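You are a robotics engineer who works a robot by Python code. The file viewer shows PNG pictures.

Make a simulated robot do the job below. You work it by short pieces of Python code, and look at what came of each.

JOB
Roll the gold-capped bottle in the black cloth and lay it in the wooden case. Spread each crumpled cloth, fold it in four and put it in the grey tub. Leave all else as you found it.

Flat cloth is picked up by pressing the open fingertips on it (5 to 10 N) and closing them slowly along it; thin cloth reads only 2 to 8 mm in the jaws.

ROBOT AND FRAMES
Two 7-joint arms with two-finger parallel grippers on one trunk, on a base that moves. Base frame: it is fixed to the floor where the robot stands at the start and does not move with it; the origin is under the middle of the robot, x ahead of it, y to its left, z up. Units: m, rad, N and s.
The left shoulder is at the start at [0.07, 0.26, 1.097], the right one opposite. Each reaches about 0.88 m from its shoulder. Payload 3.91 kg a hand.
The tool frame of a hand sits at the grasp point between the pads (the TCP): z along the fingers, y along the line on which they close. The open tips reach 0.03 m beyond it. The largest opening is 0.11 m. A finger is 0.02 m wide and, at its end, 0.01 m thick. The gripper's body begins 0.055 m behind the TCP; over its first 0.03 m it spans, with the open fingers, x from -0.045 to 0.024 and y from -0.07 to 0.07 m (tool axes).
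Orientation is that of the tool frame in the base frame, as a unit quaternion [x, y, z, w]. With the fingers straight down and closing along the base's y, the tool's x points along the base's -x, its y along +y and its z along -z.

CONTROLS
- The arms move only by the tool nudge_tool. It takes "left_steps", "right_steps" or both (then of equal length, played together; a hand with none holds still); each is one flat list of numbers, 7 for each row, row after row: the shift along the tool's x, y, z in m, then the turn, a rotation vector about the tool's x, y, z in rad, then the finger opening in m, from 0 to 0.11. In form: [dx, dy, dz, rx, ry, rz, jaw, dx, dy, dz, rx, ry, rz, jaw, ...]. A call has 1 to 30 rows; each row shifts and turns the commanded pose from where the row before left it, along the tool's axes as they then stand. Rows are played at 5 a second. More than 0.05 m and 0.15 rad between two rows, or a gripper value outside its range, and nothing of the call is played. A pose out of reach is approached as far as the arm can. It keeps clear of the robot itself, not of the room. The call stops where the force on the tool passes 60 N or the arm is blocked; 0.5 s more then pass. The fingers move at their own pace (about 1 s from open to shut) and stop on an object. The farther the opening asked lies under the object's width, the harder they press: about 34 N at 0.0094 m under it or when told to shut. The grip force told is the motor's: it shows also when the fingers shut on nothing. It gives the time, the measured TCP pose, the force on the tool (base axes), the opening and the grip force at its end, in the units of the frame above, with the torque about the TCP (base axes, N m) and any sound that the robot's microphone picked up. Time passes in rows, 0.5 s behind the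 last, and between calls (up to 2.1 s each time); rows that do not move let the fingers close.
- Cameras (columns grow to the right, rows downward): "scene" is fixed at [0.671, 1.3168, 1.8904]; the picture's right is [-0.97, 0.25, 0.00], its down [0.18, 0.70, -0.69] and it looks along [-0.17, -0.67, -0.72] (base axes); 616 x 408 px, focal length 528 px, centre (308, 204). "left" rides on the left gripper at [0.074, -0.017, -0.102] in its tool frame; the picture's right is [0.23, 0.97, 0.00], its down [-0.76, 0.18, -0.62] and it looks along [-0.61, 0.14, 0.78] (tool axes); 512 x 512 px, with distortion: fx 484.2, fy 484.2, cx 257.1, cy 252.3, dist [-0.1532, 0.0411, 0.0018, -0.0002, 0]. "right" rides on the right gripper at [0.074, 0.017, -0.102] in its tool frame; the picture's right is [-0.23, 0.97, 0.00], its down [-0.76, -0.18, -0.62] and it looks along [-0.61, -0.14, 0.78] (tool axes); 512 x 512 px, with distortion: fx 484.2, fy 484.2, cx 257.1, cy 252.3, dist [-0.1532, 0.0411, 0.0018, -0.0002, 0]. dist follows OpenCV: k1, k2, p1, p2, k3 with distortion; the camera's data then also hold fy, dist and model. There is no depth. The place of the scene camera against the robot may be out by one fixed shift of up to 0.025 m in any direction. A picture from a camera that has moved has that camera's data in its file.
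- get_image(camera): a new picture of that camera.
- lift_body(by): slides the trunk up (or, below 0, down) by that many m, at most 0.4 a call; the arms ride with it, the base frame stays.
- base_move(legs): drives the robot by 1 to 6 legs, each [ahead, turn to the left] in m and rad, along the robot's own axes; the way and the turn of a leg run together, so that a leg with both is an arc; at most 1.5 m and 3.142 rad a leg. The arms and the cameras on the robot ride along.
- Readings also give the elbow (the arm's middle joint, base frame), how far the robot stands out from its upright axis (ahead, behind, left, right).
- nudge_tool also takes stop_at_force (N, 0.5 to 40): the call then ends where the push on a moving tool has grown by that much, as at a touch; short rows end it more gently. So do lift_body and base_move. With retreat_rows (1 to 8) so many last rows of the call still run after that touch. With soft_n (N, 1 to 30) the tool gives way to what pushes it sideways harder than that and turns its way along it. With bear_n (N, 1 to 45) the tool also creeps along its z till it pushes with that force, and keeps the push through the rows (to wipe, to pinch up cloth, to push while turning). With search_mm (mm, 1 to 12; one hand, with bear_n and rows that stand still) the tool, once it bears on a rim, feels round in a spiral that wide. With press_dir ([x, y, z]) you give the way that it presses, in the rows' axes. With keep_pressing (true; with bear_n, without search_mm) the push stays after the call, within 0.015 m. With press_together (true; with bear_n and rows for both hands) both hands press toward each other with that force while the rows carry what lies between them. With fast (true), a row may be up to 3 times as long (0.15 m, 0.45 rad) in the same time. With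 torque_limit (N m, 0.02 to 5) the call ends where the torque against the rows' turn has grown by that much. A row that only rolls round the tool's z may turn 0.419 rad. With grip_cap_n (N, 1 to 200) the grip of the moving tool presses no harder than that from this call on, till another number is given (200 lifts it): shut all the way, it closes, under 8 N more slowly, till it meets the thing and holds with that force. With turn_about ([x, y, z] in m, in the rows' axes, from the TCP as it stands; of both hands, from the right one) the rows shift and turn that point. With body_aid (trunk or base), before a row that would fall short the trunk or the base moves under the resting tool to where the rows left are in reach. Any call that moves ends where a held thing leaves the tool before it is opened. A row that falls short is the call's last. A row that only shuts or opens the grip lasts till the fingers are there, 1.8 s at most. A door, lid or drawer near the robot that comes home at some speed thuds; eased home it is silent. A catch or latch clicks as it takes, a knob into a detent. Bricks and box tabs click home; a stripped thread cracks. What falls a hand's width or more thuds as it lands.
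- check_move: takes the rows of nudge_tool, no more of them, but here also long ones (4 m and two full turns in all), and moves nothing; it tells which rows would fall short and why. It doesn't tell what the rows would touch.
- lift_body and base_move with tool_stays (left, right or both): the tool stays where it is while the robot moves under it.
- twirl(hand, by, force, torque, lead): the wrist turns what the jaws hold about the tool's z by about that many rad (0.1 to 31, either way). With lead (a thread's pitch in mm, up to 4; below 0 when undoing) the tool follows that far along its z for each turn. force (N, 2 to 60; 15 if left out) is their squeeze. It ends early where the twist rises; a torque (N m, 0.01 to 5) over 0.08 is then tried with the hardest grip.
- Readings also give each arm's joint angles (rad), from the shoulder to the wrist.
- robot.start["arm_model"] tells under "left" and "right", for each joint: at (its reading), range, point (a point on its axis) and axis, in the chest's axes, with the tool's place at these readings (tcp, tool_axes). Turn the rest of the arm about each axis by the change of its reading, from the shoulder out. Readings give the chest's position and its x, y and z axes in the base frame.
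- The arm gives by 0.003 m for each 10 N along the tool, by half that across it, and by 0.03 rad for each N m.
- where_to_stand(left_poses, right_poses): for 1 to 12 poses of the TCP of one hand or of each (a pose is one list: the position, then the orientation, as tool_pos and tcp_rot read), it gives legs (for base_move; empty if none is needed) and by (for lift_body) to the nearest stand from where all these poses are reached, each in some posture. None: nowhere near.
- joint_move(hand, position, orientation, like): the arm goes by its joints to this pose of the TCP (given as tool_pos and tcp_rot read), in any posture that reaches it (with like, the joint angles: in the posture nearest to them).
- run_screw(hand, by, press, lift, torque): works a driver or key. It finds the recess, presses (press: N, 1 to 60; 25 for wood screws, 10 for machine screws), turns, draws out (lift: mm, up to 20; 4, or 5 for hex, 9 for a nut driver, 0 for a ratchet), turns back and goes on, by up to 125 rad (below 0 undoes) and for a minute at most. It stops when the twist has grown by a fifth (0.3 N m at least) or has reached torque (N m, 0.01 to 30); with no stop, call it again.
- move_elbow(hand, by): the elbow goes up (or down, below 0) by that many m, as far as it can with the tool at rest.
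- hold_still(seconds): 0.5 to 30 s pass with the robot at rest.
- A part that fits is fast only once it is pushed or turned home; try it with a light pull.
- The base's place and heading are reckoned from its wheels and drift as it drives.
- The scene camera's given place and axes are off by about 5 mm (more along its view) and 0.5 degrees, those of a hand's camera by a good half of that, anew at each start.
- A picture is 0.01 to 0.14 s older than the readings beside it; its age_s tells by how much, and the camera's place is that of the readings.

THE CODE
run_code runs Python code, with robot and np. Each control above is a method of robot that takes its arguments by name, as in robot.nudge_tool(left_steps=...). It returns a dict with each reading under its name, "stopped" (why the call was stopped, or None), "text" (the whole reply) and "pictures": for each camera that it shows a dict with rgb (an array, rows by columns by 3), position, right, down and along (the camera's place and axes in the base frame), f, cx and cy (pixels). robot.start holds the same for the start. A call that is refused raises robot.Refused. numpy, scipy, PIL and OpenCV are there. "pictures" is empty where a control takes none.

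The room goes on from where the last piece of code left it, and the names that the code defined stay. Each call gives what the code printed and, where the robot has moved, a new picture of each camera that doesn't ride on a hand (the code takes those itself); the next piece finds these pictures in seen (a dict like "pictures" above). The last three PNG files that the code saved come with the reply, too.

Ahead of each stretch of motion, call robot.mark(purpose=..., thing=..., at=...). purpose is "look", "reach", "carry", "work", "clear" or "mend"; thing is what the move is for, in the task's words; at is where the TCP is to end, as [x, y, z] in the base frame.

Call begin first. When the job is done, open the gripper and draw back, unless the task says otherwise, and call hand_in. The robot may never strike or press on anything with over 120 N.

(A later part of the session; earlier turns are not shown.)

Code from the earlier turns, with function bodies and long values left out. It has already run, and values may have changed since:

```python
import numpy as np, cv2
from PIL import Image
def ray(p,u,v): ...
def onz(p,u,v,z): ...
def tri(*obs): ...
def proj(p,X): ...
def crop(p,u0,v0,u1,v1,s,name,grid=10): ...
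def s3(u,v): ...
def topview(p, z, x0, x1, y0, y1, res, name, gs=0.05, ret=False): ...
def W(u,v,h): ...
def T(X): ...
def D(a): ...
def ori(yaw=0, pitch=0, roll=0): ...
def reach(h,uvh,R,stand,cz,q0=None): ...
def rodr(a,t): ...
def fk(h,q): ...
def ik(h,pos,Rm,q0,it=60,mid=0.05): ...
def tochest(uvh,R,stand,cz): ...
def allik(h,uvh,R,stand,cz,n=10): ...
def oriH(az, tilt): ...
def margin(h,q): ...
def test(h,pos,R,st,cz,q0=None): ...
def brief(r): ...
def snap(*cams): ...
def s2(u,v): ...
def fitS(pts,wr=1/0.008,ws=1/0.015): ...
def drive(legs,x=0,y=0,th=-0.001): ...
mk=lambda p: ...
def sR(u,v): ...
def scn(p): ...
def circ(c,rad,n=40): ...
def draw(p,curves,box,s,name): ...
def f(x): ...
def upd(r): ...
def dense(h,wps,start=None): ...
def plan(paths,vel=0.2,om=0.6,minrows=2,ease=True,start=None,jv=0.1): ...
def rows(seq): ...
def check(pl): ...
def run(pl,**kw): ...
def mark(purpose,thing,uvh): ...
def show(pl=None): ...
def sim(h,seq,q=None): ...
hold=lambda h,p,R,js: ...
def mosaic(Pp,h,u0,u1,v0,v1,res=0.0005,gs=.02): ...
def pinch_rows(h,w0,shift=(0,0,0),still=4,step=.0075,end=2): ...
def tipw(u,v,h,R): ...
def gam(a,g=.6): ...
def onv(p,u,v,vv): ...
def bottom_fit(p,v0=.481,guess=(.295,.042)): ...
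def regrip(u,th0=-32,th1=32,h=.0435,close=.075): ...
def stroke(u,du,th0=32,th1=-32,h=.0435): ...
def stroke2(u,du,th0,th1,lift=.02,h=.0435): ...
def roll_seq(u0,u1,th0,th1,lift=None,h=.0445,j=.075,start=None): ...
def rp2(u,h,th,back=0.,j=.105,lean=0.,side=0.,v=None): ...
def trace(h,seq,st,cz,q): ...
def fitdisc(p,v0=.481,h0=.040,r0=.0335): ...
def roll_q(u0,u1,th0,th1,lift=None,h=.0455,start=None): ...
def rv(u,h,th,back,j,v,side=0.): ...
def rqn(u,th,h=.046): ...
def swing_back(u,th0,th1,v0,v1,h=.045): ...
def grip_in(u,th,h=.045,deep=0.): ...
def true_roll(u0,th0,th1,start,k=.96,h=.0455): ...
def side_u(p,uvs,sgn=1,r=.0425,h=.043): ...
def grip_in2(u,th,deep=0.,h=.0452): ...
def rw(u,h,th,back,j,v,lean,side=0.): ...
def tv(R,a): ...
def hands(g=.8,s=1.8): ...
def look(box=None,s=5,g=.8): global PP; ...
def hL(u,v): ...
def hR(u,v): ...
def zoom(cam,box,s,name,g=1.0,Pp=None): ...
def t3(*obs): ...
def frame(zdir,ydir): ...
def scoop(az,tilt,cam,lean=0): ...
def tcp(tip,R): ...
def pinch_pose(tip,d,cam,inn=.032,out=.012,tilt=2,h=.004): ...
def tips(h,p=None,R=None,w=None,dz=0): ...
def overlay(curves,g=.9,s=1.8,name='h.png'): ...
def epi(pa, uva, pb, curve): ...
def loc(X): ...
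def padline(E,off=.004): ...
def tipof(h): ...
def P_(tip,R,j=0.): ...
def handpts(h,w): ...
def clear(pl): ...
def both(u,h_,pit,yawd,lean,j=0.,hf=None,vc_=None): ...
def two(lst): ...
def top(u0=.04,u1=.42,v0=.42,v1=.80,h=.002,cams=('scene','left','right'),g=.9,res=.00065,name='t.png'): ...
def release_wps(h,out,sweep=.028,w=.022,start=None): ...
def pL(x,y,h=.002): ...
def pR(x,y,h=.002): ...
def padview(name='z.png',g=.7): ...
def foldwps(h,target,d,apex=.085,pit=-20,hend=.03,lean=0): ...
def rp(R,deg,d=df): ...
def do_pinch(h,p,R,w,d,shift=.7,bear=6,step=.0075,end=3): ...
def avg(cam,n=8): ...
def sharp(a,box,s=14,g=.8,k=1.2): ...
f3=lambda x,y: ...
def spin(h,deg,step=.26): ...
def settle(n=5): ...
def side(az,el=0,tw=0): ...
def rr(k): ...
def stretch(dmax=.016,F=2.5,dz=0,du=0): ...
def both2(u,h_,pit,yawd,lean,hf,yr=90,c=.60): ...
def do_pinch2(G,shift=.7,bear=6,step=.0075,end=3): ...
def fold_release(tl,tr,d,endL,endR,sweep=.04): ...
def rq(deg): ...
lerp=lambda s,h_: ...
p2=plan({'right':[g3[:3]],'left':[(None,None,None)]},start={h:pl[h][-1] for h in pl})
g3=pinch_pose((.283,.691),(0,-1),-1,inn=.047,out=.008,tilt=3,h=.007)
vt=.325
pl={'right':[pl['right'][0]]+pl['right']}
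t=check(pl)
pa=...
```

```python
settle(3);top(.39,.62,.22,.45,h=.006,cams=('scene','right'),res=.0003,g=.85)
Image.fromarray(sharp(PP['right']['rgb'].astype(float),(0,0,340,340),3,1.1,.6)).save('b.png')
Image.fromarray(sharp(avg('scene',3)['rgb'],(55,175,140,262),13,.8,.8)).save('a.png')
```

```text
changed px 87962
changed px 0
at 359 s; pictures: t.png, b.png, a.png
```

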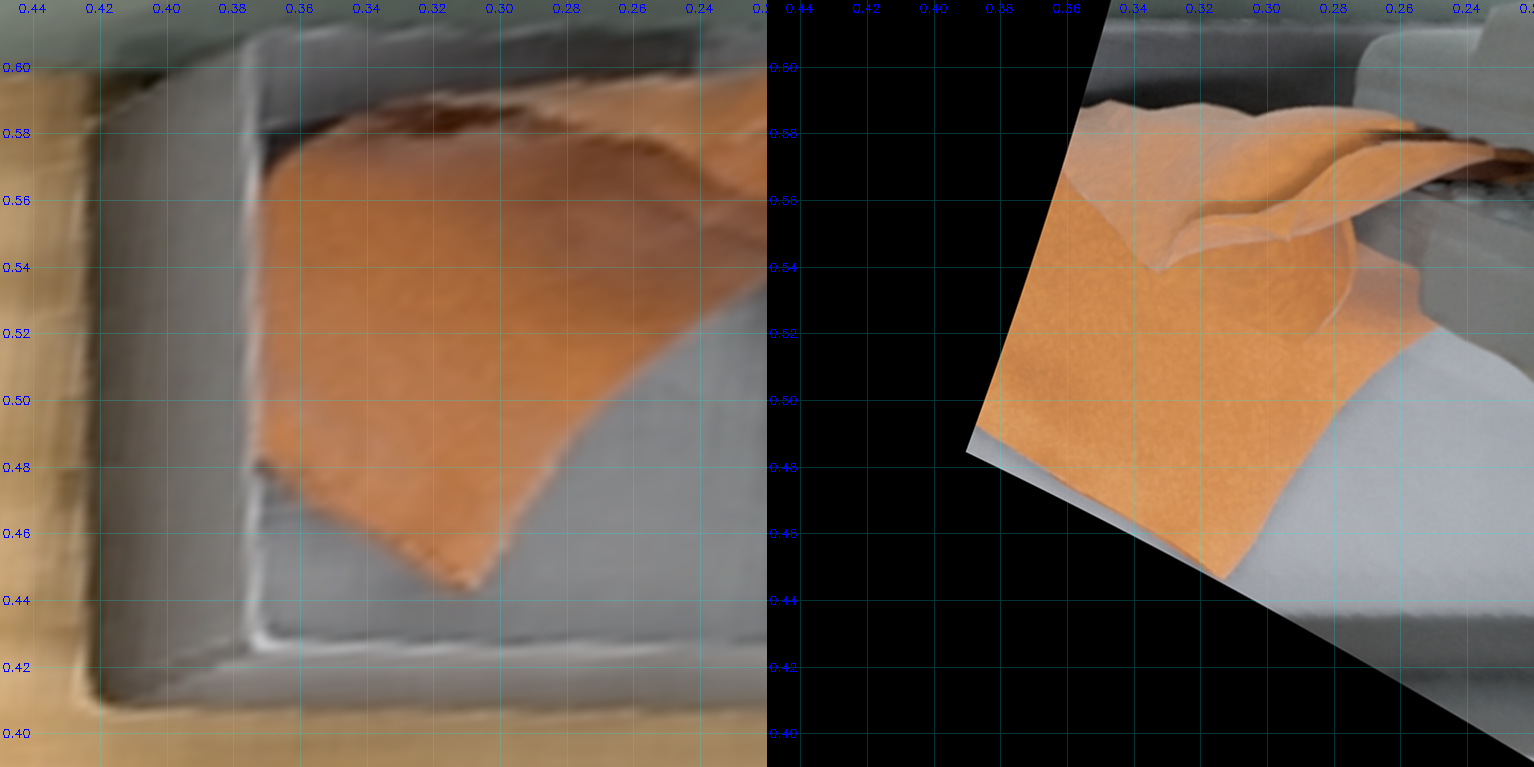

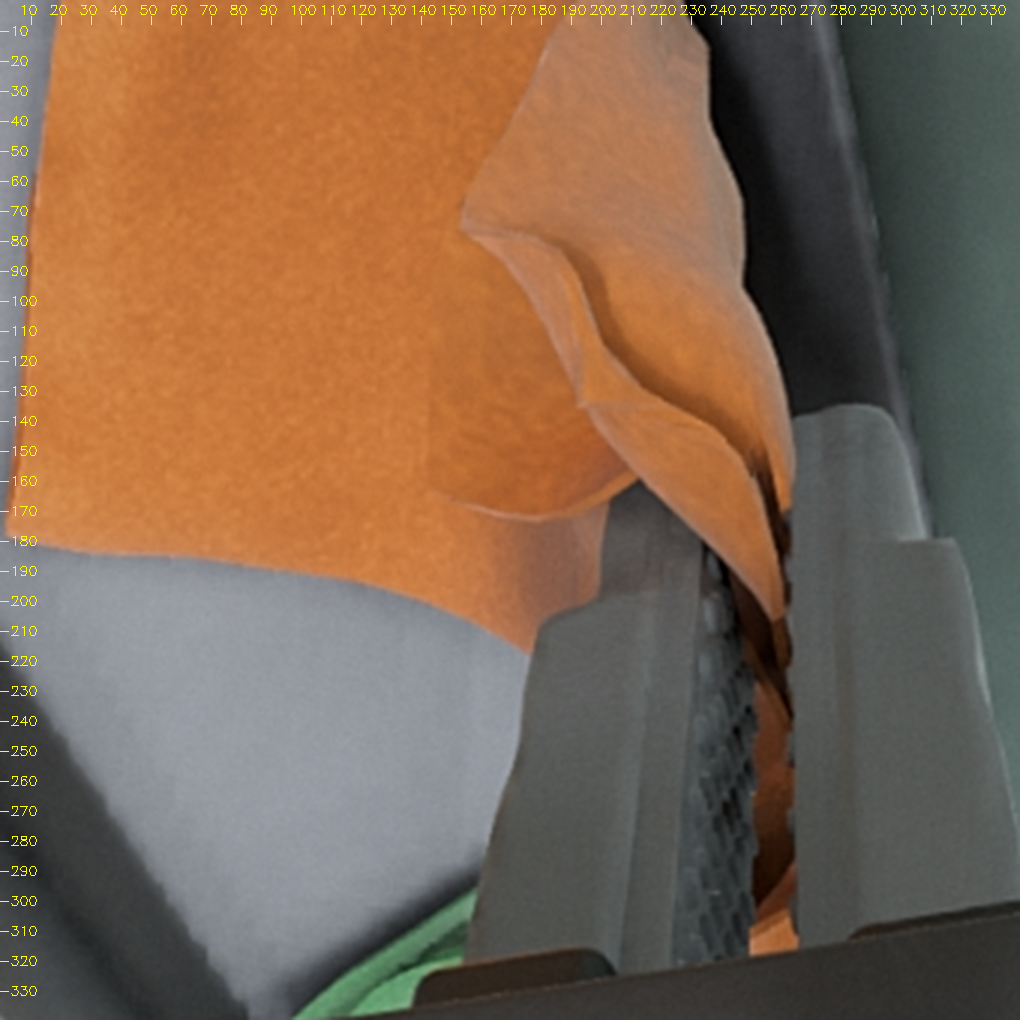

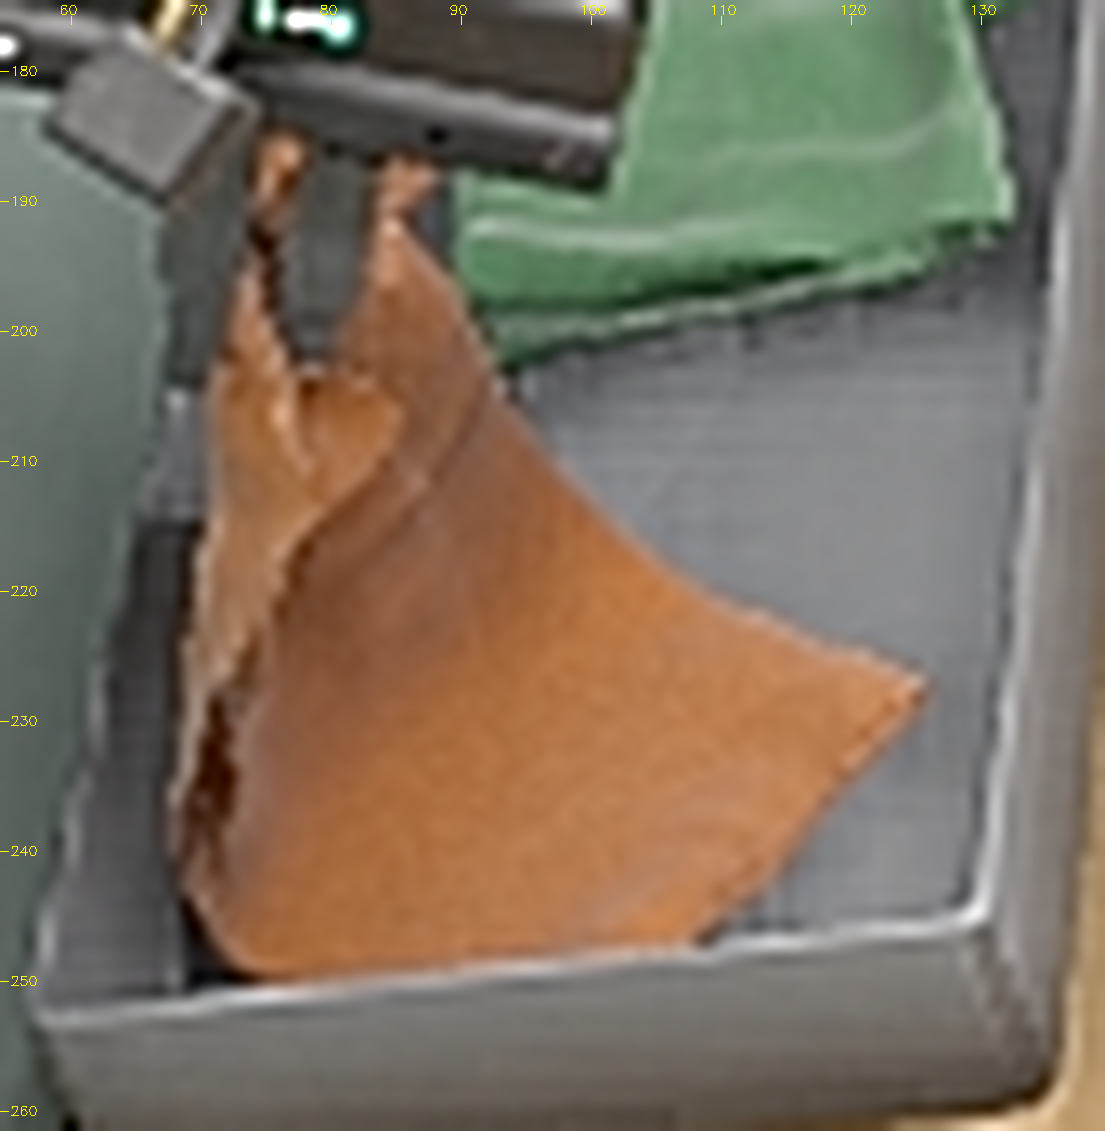

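```python
vt=.318
pl=plan({'right':[P_((.525,vt,.185),ori(270,18,0)),P_((.495,vt,.22),ori(270,10,0)),P_((.456,vt,.222),ori(270,4,0))]},vel=.09)
t=check(pl);print(t,clear(pl))
if 'short' not in t:
    mark('mend','orange cloth (second fold again)',pl['right'][-1][0]);run(pl);show(pl);settle(5)
    Image.fromarray(sharp(avg('scene',3)['rgb'],(55,150,150,265),11,.8,.8)).save('a.png')
```

```text
every row is in reach {'right': {}}
stop: None t 361.3 chest z 1.1668 []
  left [0.2407 0.86   0.1989] F [ 0.3 -0.3  0. ] w 0.0293 0.2 q [ 1.78  1.18 -1.75  1.97 -0.91  0.59  0.3 ] 
  right [0.454  0.3176 0.2511] F [ 0.5  0.1 -0.3] w 0.0062 22.0 q [ 2.04  0.21 -2.28  0.99 -1.27  0.66 -2.4 ] err [ 0.1 -0.4 -0.8] mm 0.1 deg
changed px 1053
changed px 149
changed px 77432
changed px 96451
at 363 s; pictures: scene, h.png, a.png
```

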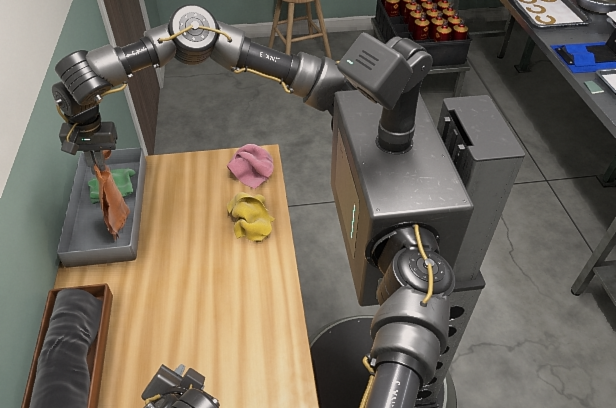

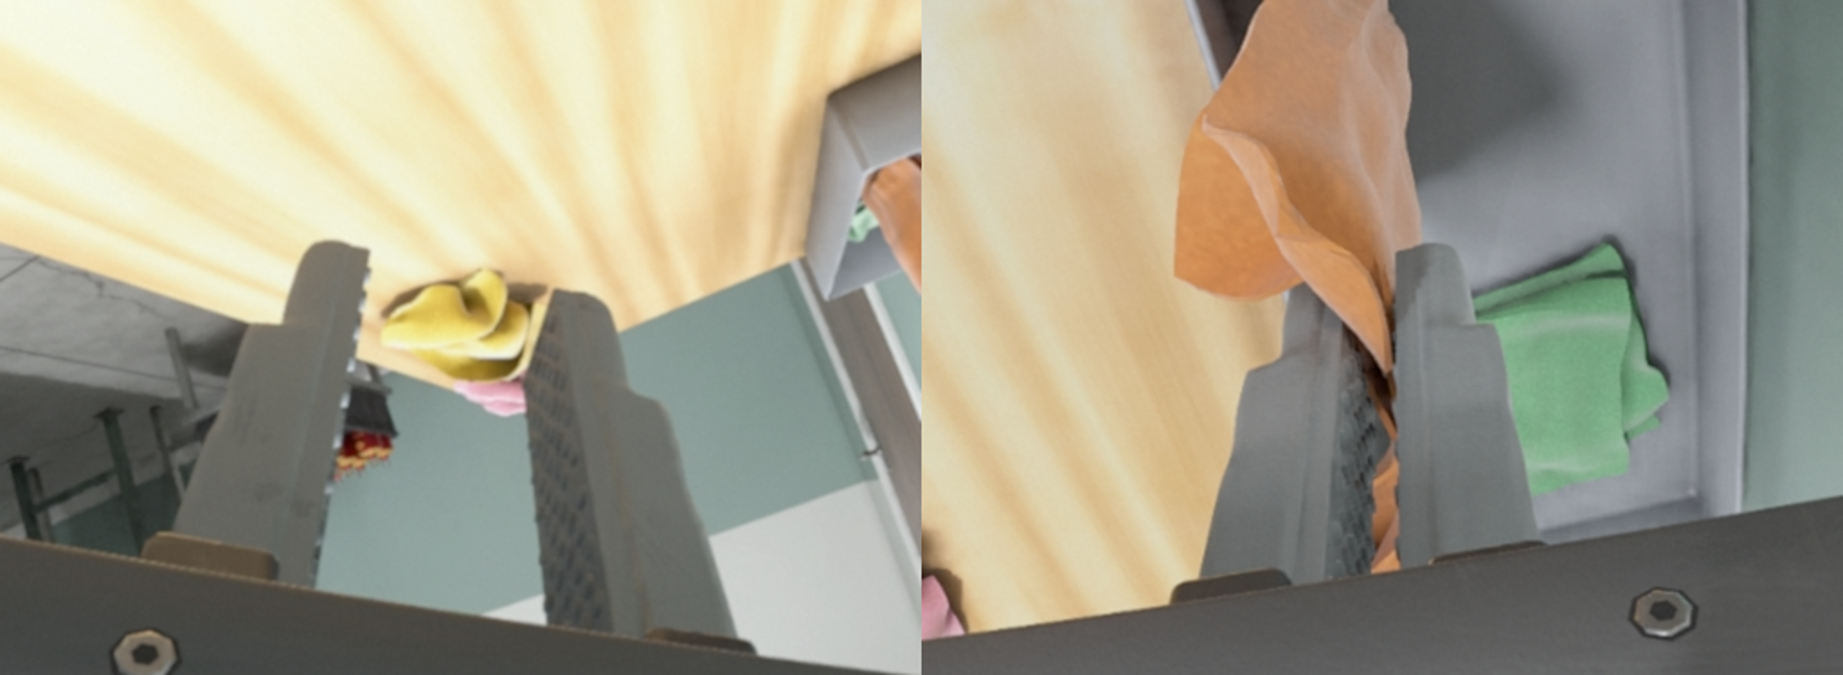

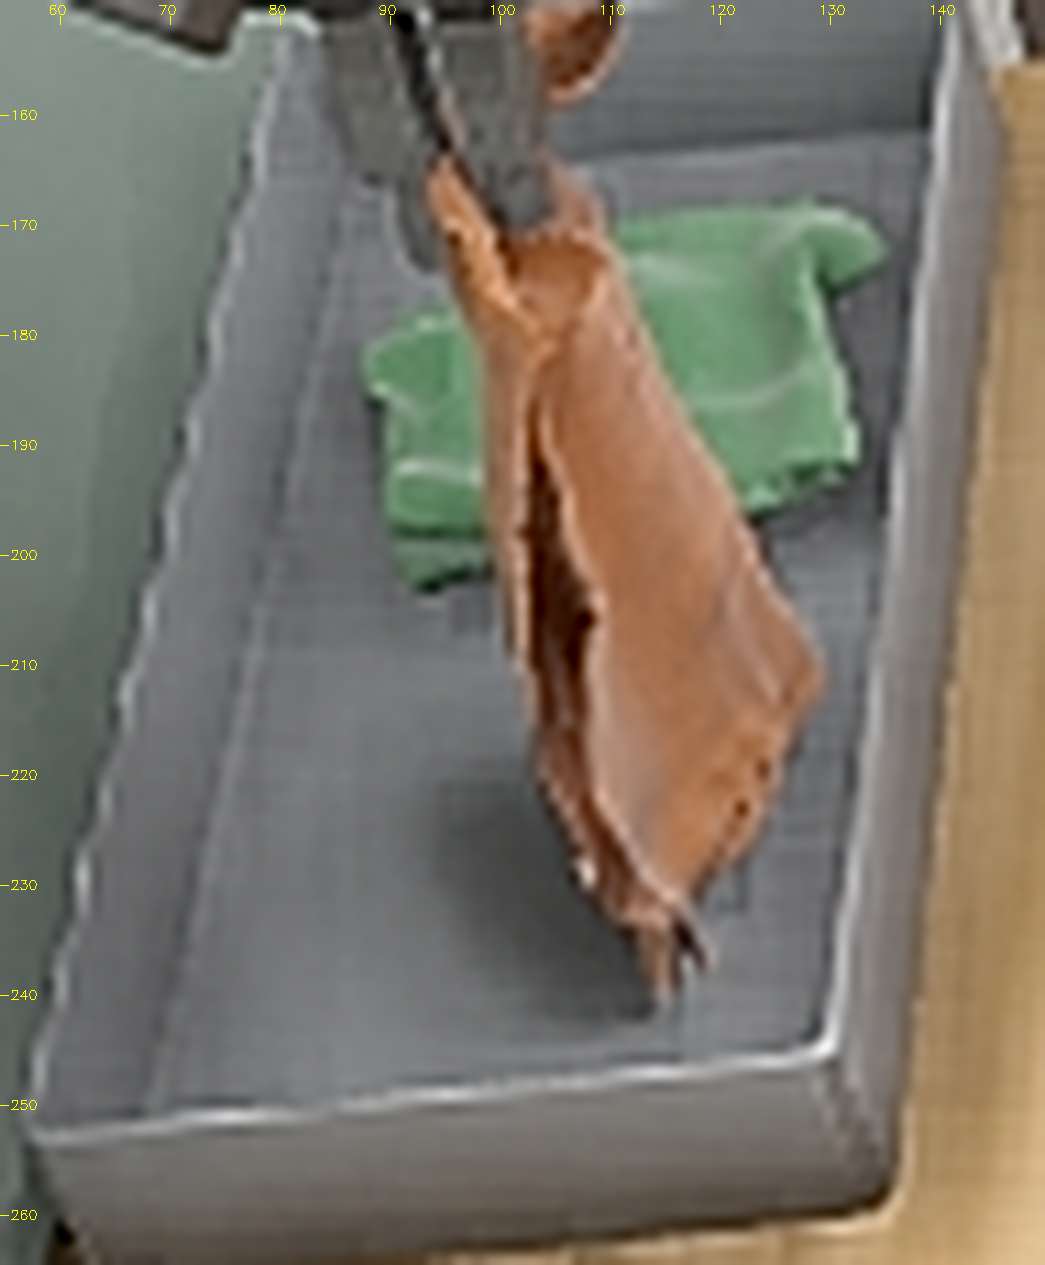

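```python
settle(4);S_=PP['scene']
for nm,uv,vs in[('right',(129.5,211),(.25,.262,.275)),('left',(115,240),(.365,.378,.39)),('left2',(119,237.5),(.365,.378,.39))]:
    print(nm,[np.round(onv(S_,*uv,v_),3).tolist() for v_ in vs])
Image.fromarray(sharp(avg('scene',3)['rgb'],(55,150,150,265),11,.8,.8)).save('a.png')
```

```text
changed px 0
right [[0.438, 0.25, 0.006], [0.434, 0.262, 0.018], [0.43, 0.275, 0.032]]
left [[0.461, 0.365, 0.023], [0.456, 0.378, 0.038], [0.451, 0.39, 0.052]]
left2 [[0.449, 0.365, 0.031], [0.444, 0.378, 0.046], [0.439, 0.39, 0.06]]
at 363 s; pictures: h.png, a.png
```

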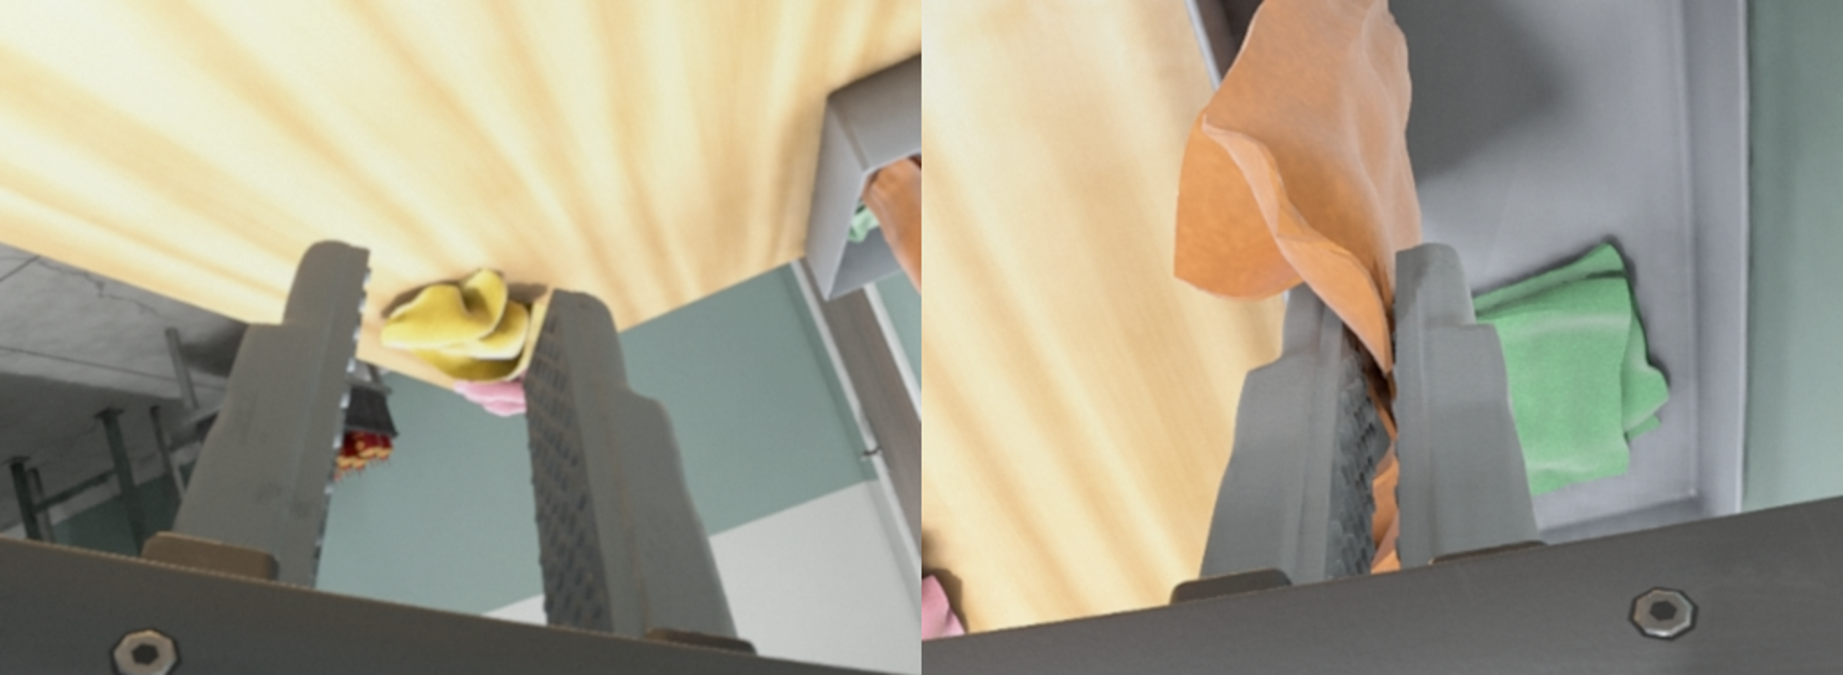

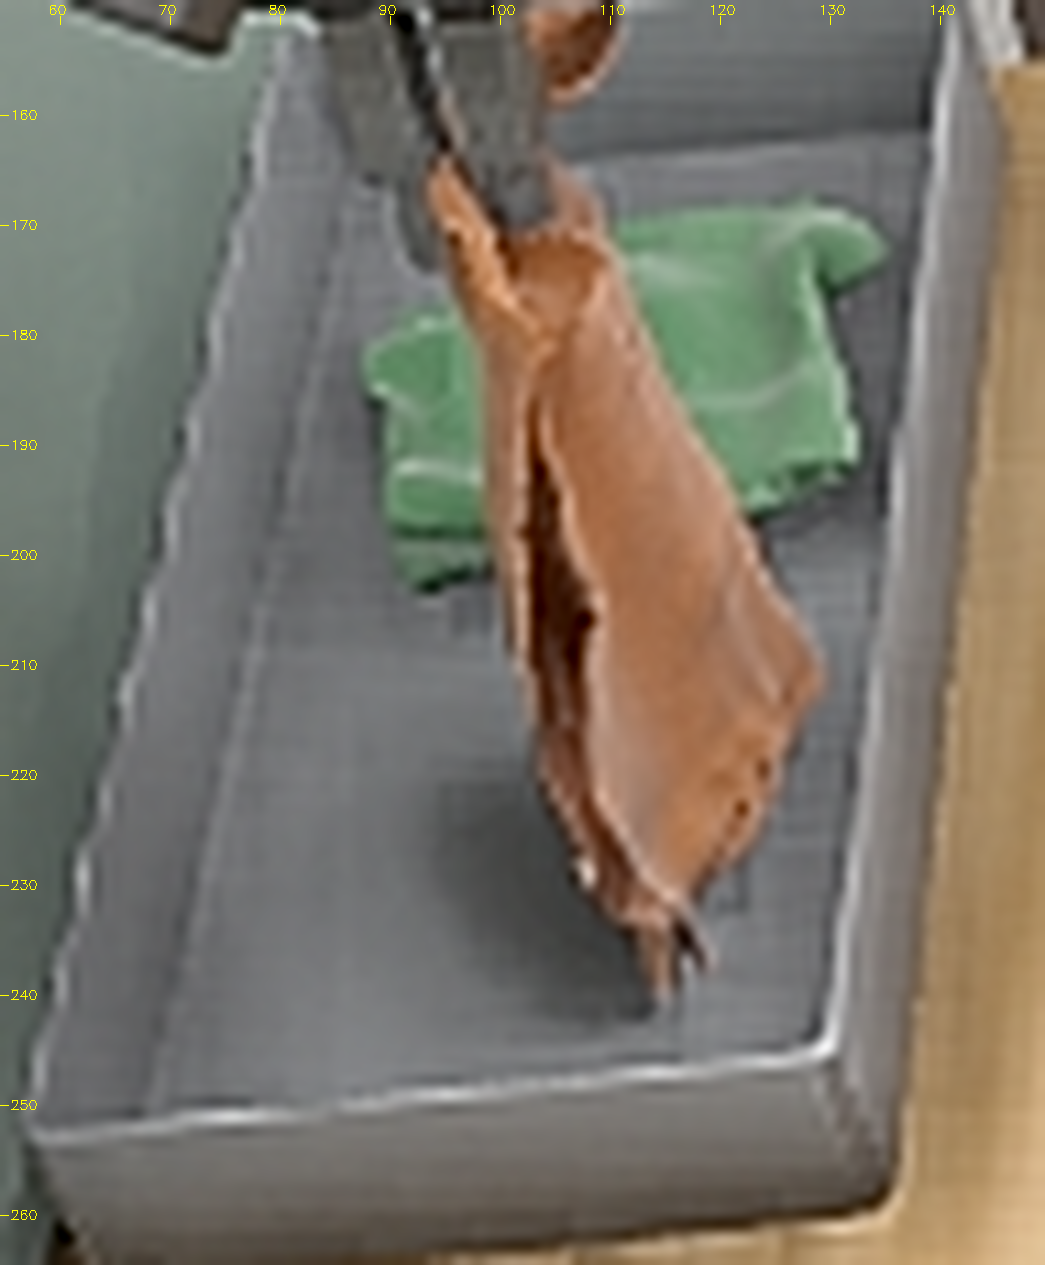

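```python
pl=plan({'right':[P_((.452,.319,.208),ori(277,4,-4)),P_((.463,.319,.186),ori(277,7,-4)),P_((.503,.317,.145),ori(274,15,-2)),P_((.546,.315,.098),ori(271,24,0))]},vel=.08)
t=check(pl);print(t,clear(pl))
if 'short' not in t:
    mark('mend','orange cloth (second fold again)',pl['right'][-1][0]);run(pl);show(pl);look()
    top(.39,.62,.22,.45,h=.006,cams=('scene','right'),res=.0003,g=.85)
    Image.fromarray(sharp(avg('scene',3)['rgb'],(55,175,140,262),12,.8,.8)).save('a.png')
```

```text
every row is in reach {'right': {'wall': (0.028, 12)}}
stop: None t 366.0 chest z 1.1668 []
  left [0.2405 0.8603 0.1988] F [ 0.3  0.  -0.1] w 0.0293 0.0 q [ 1.78  1.18 -1.75  1.97 -0.91  0.59  0.3 ] 
  right [0.5335 0.3157 0.1255] F [ 0.4 -0.1  0. ] w 0.0062 21.8 q [ 1.8   0.29 -2.22  1.03 -0.87  0.16 -2.29] err [-0.3  0.7  0.1] mm 0.2 deg
at 366 s; pictures: scene, h.png, t.png, a.png
```

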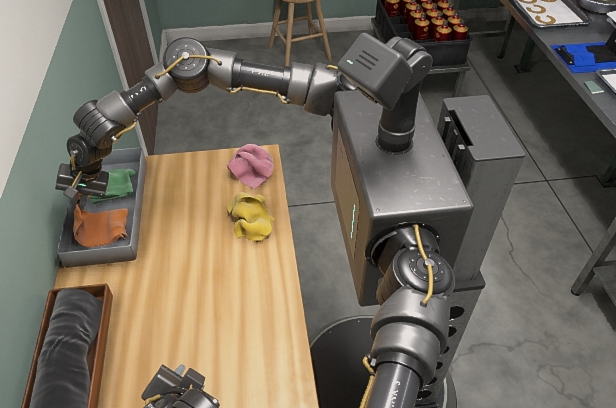

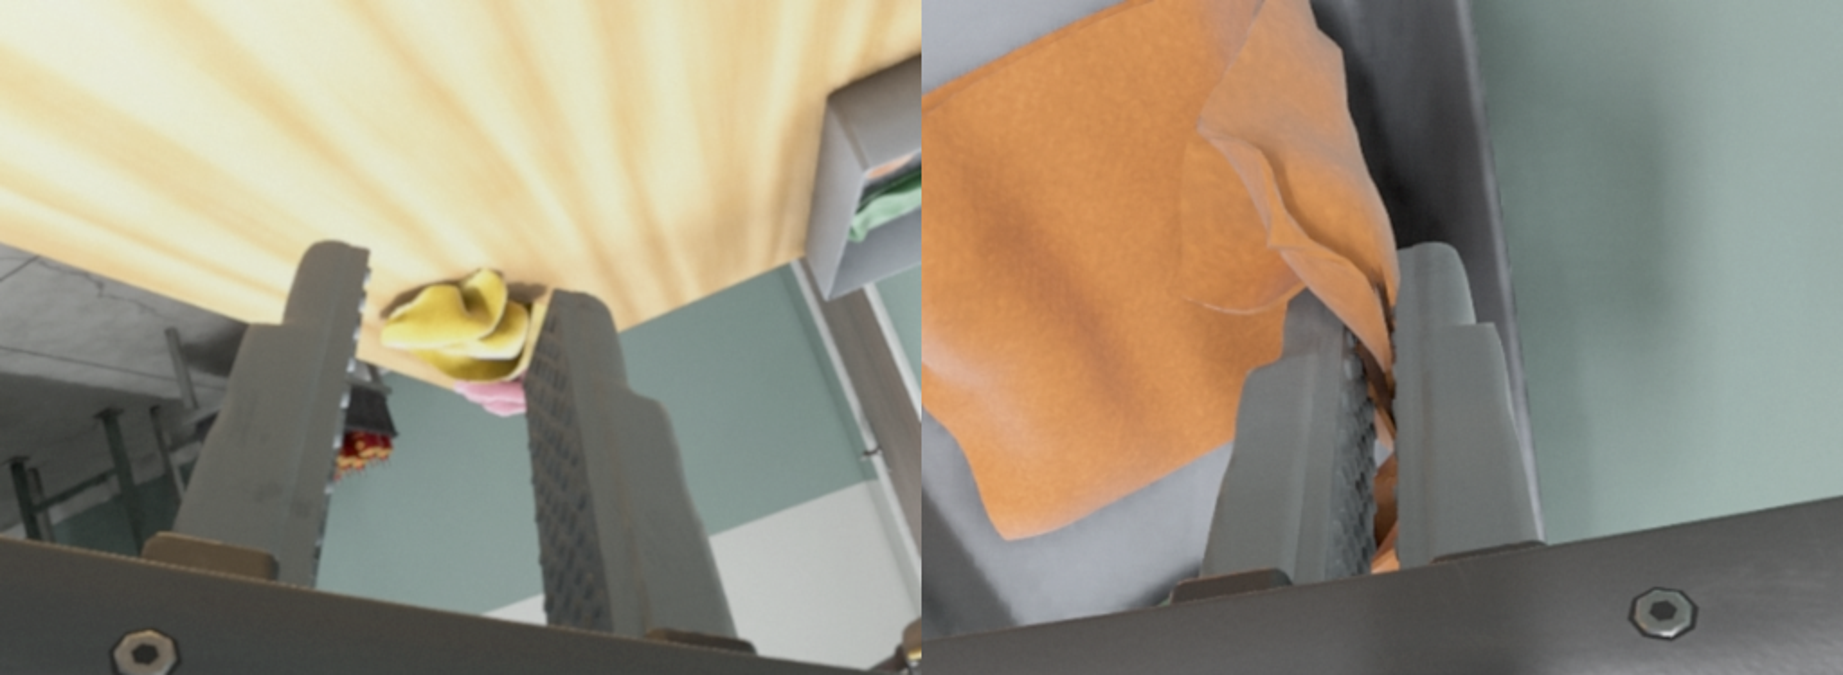

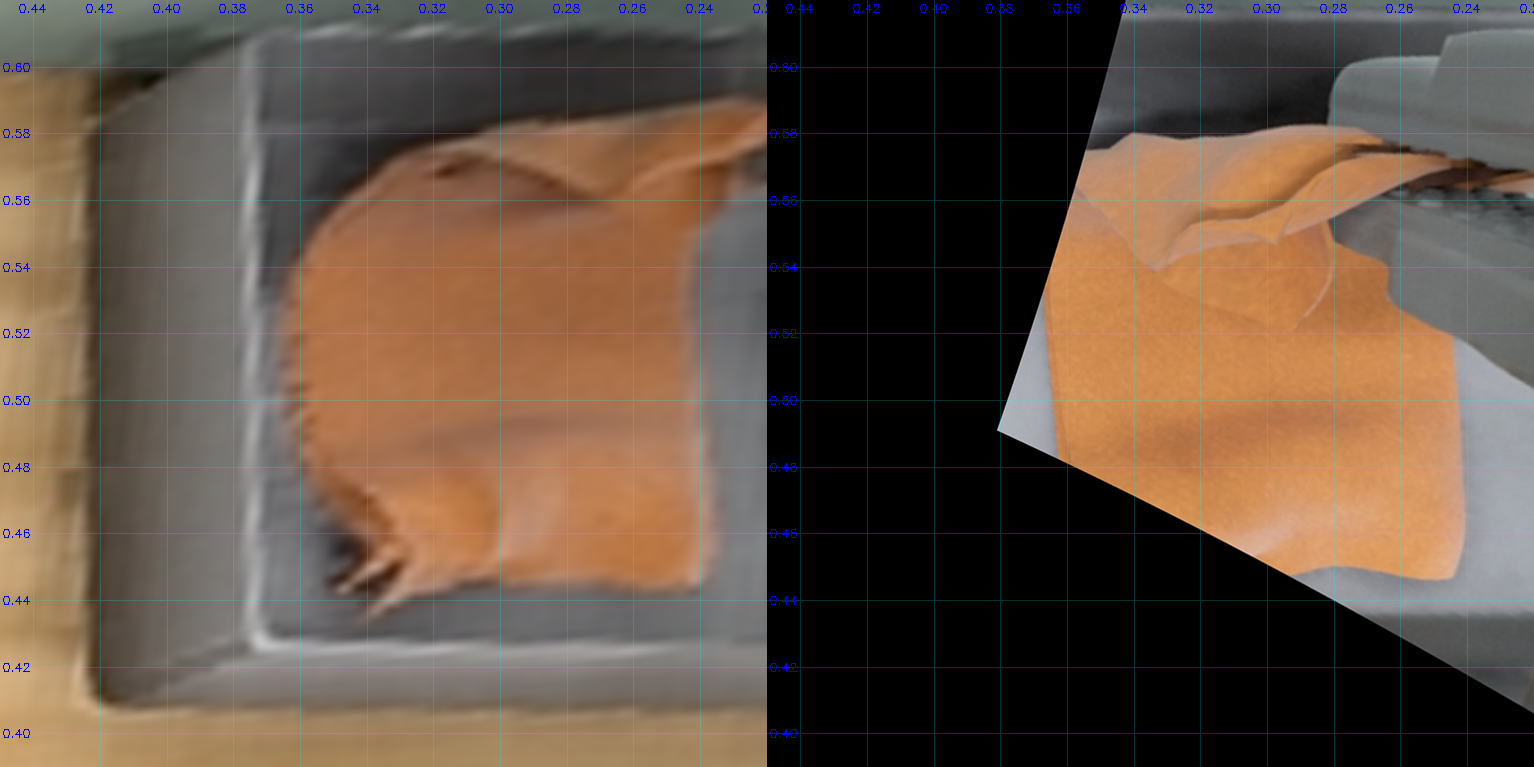

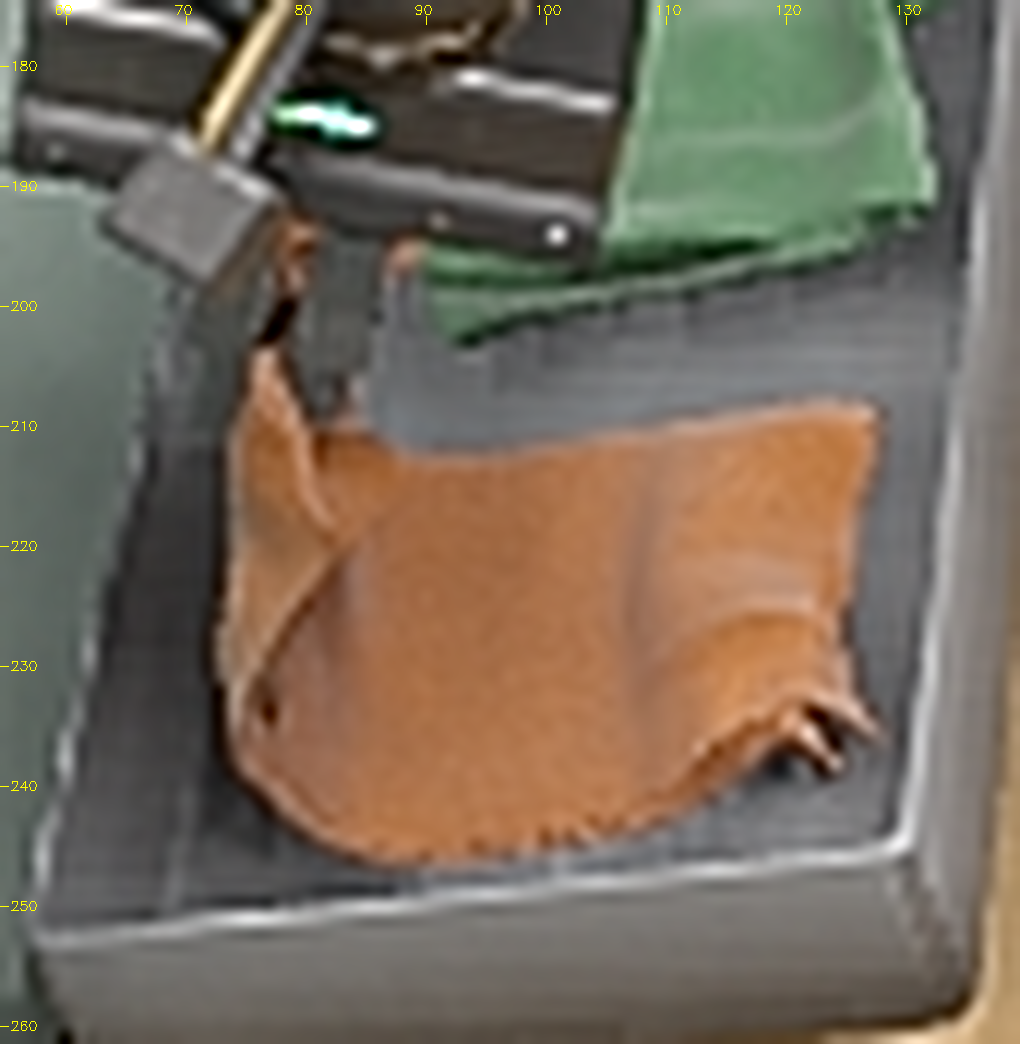

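```python
vt=.306
pa=plan({'right':[P_((.53,.312,.078),ori(271,25,0)),P_((.503,.308,.052),ori(272,24,0)),P_((.484,vt,.024),ori(272,21,0))]},vel=.07)
pb=plan({'right':[P_((.481,vt,.025),ori(272,20,0),.024)]},vel=.02,minrows=4,ease=False,start={'right':pa['right'][-1]})
al={'right':pa['right']+pb['right'][1:]};t=check(al);print(t,clear(al))
if 'short' not in t:
    mark('mend','orange cloth (second fold again)',pa['right'][-1][0]);run(al);show(al);look()
    Image.fromarray(sharp(avg('scene',3)['rgb'],(55,175,140,262),12,.8,.8)).save('a.png')
```

```text
every row is in reach {'right': {'tubF': (0.022, 12), 'wall': (0.028, 0)}}
stop: None t 368.5 chest z 1.1668 []
  left [0.2406 0.8602 0.1989] F [ 0.3 -0.2 -0.1] w 0.0293 0.0 q [ 1.8   1.18 -1.78  1.97 -0.89  0.6   0.31] 
  right [0.4709 0.3061 0.0527] F [0.4 0.  0.1] w 0.0242 0.1 q [ 1.7   0.42 -2.14  1.28 -0.88 -0.02 -2.26] err [ 0.2  0.1 -0.5] mm 0.3 deg
at 369 s; pictures: scene, h.png, a.png
```

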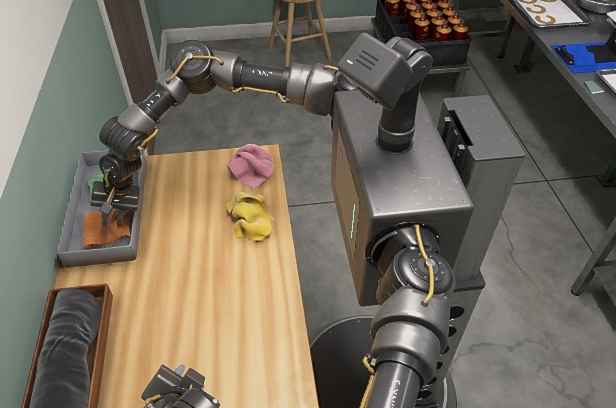

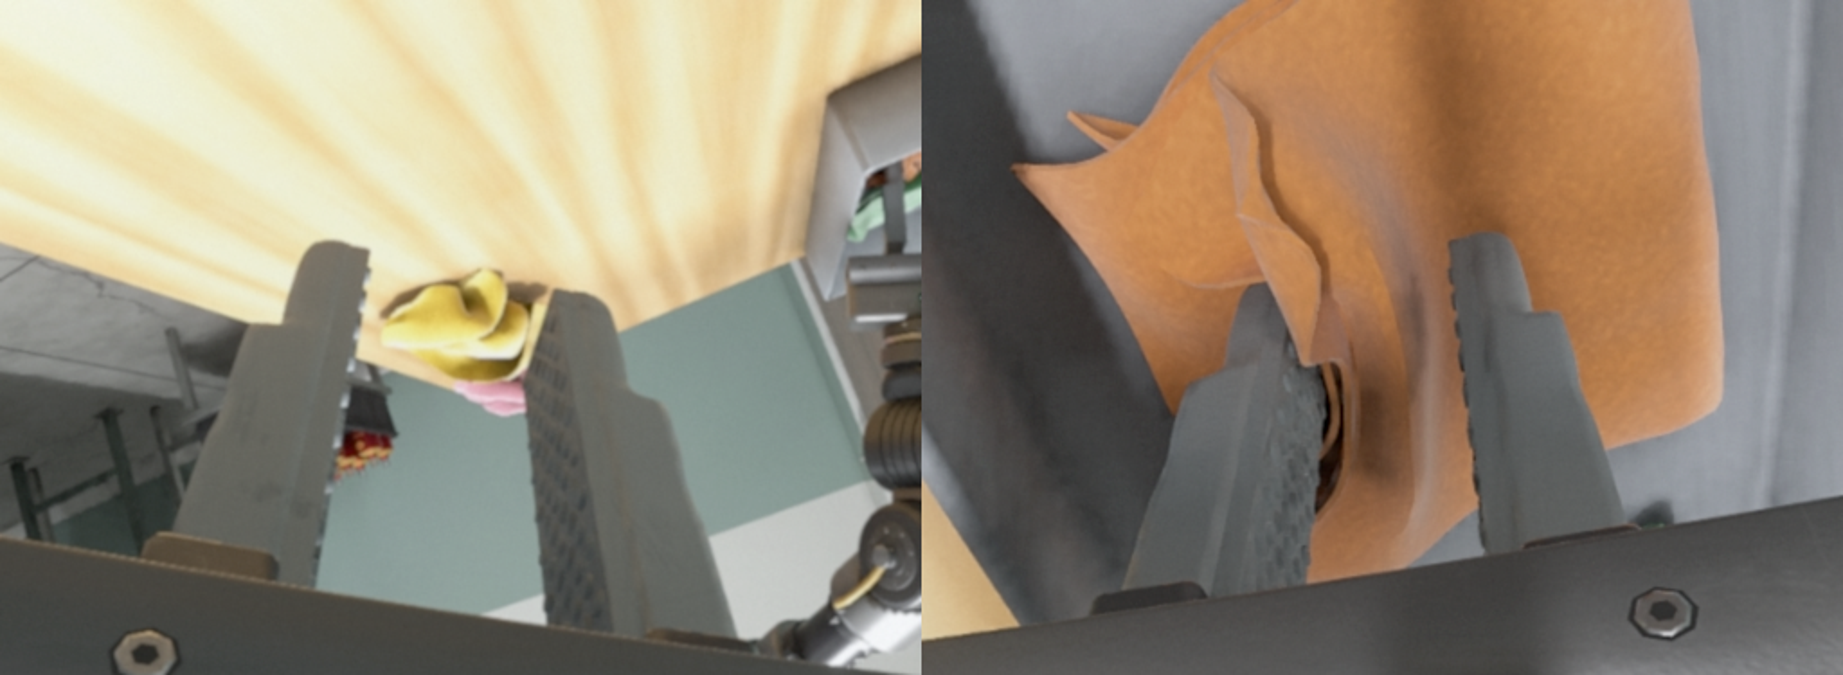

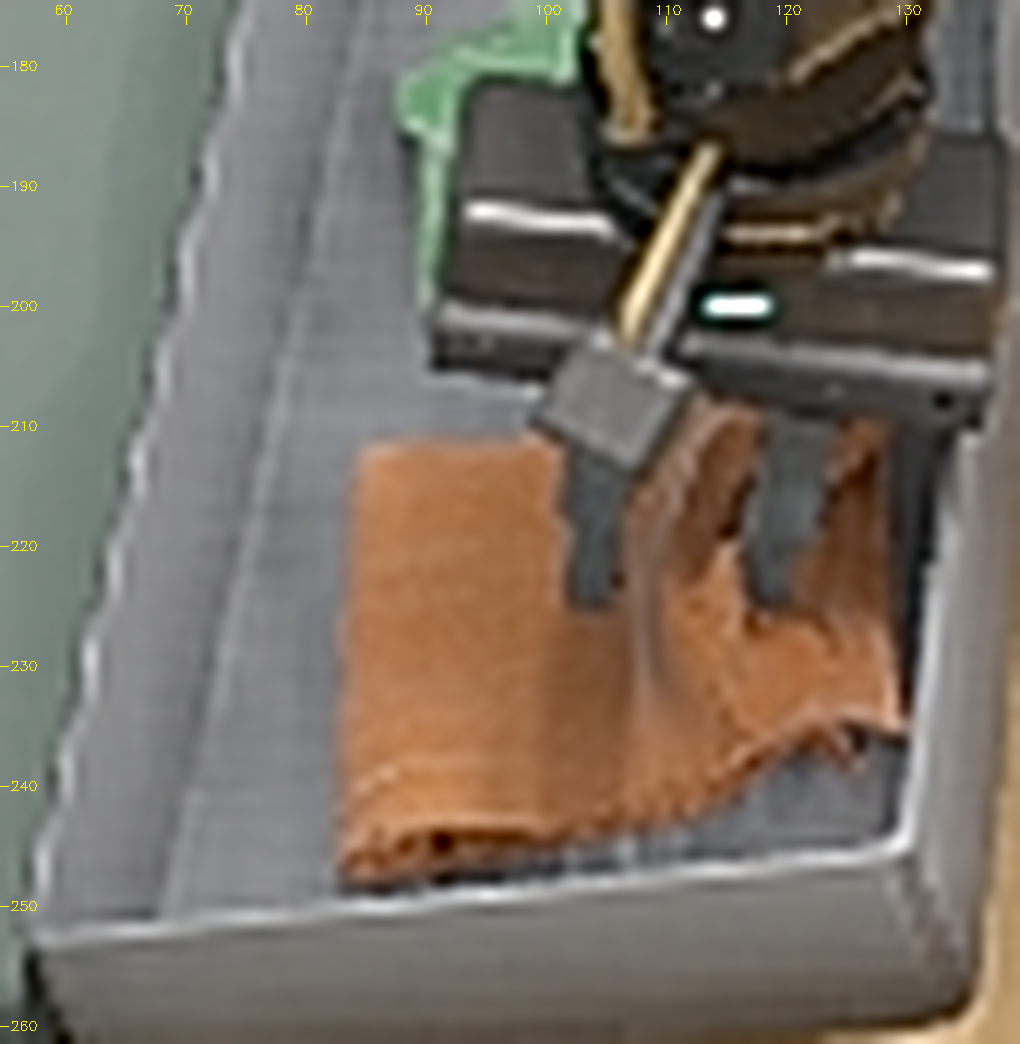

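```python
pc=plan({'right':[P_((.462,vt,.021),ori(272,11,0),.024),P_((.451,vt,.024),ori(272,5,0),.02),P_((.449,vt,.05),ori(272,5,0),.02),P_((.46,vt-.01,.105),ori(272,10,0),.03)]},vel=.08,start={'right':pb['right'][-1]})
t=check(pc);print(t,clear(pc))
if 'short' not in t:
    mark('clear','orange cloth (folded)',pc['right'][-1][0]);run(pc);show(pc);look()
    top(.39,.62,.20,.43,h=.01,cams=('scene','right'),res=.0003,g=.85)
    Image.fromarray(sharp(avg('scene',3)['rgb'],(55,175,140,262),12,.8,.8)).save('a.png')
```

```text
every row is in reach {'right': {'tubF': (0.009, 3)}}
stop: None t 370.7 chest z 1.1668 []
  left [0.2406 0.8604 0.1987] F [ 0.2  0.  -0.1] w 0.0293 0.0 q [ 1.8   1.18 -1.78  1.97 -0.89  0.6   0.31] 
  right [0.4548 0.2961 0.1347] F [0.6 0.1 0.3] w 0.0302 0.1 q [ 1.86  0.39 -2.14  1.21 -1.1   0.27 -2.32] err [-0.   0.1  0.2] mm 0.3 deg
at 371 s; pictures: scene, h.png, t.png, a.png
```

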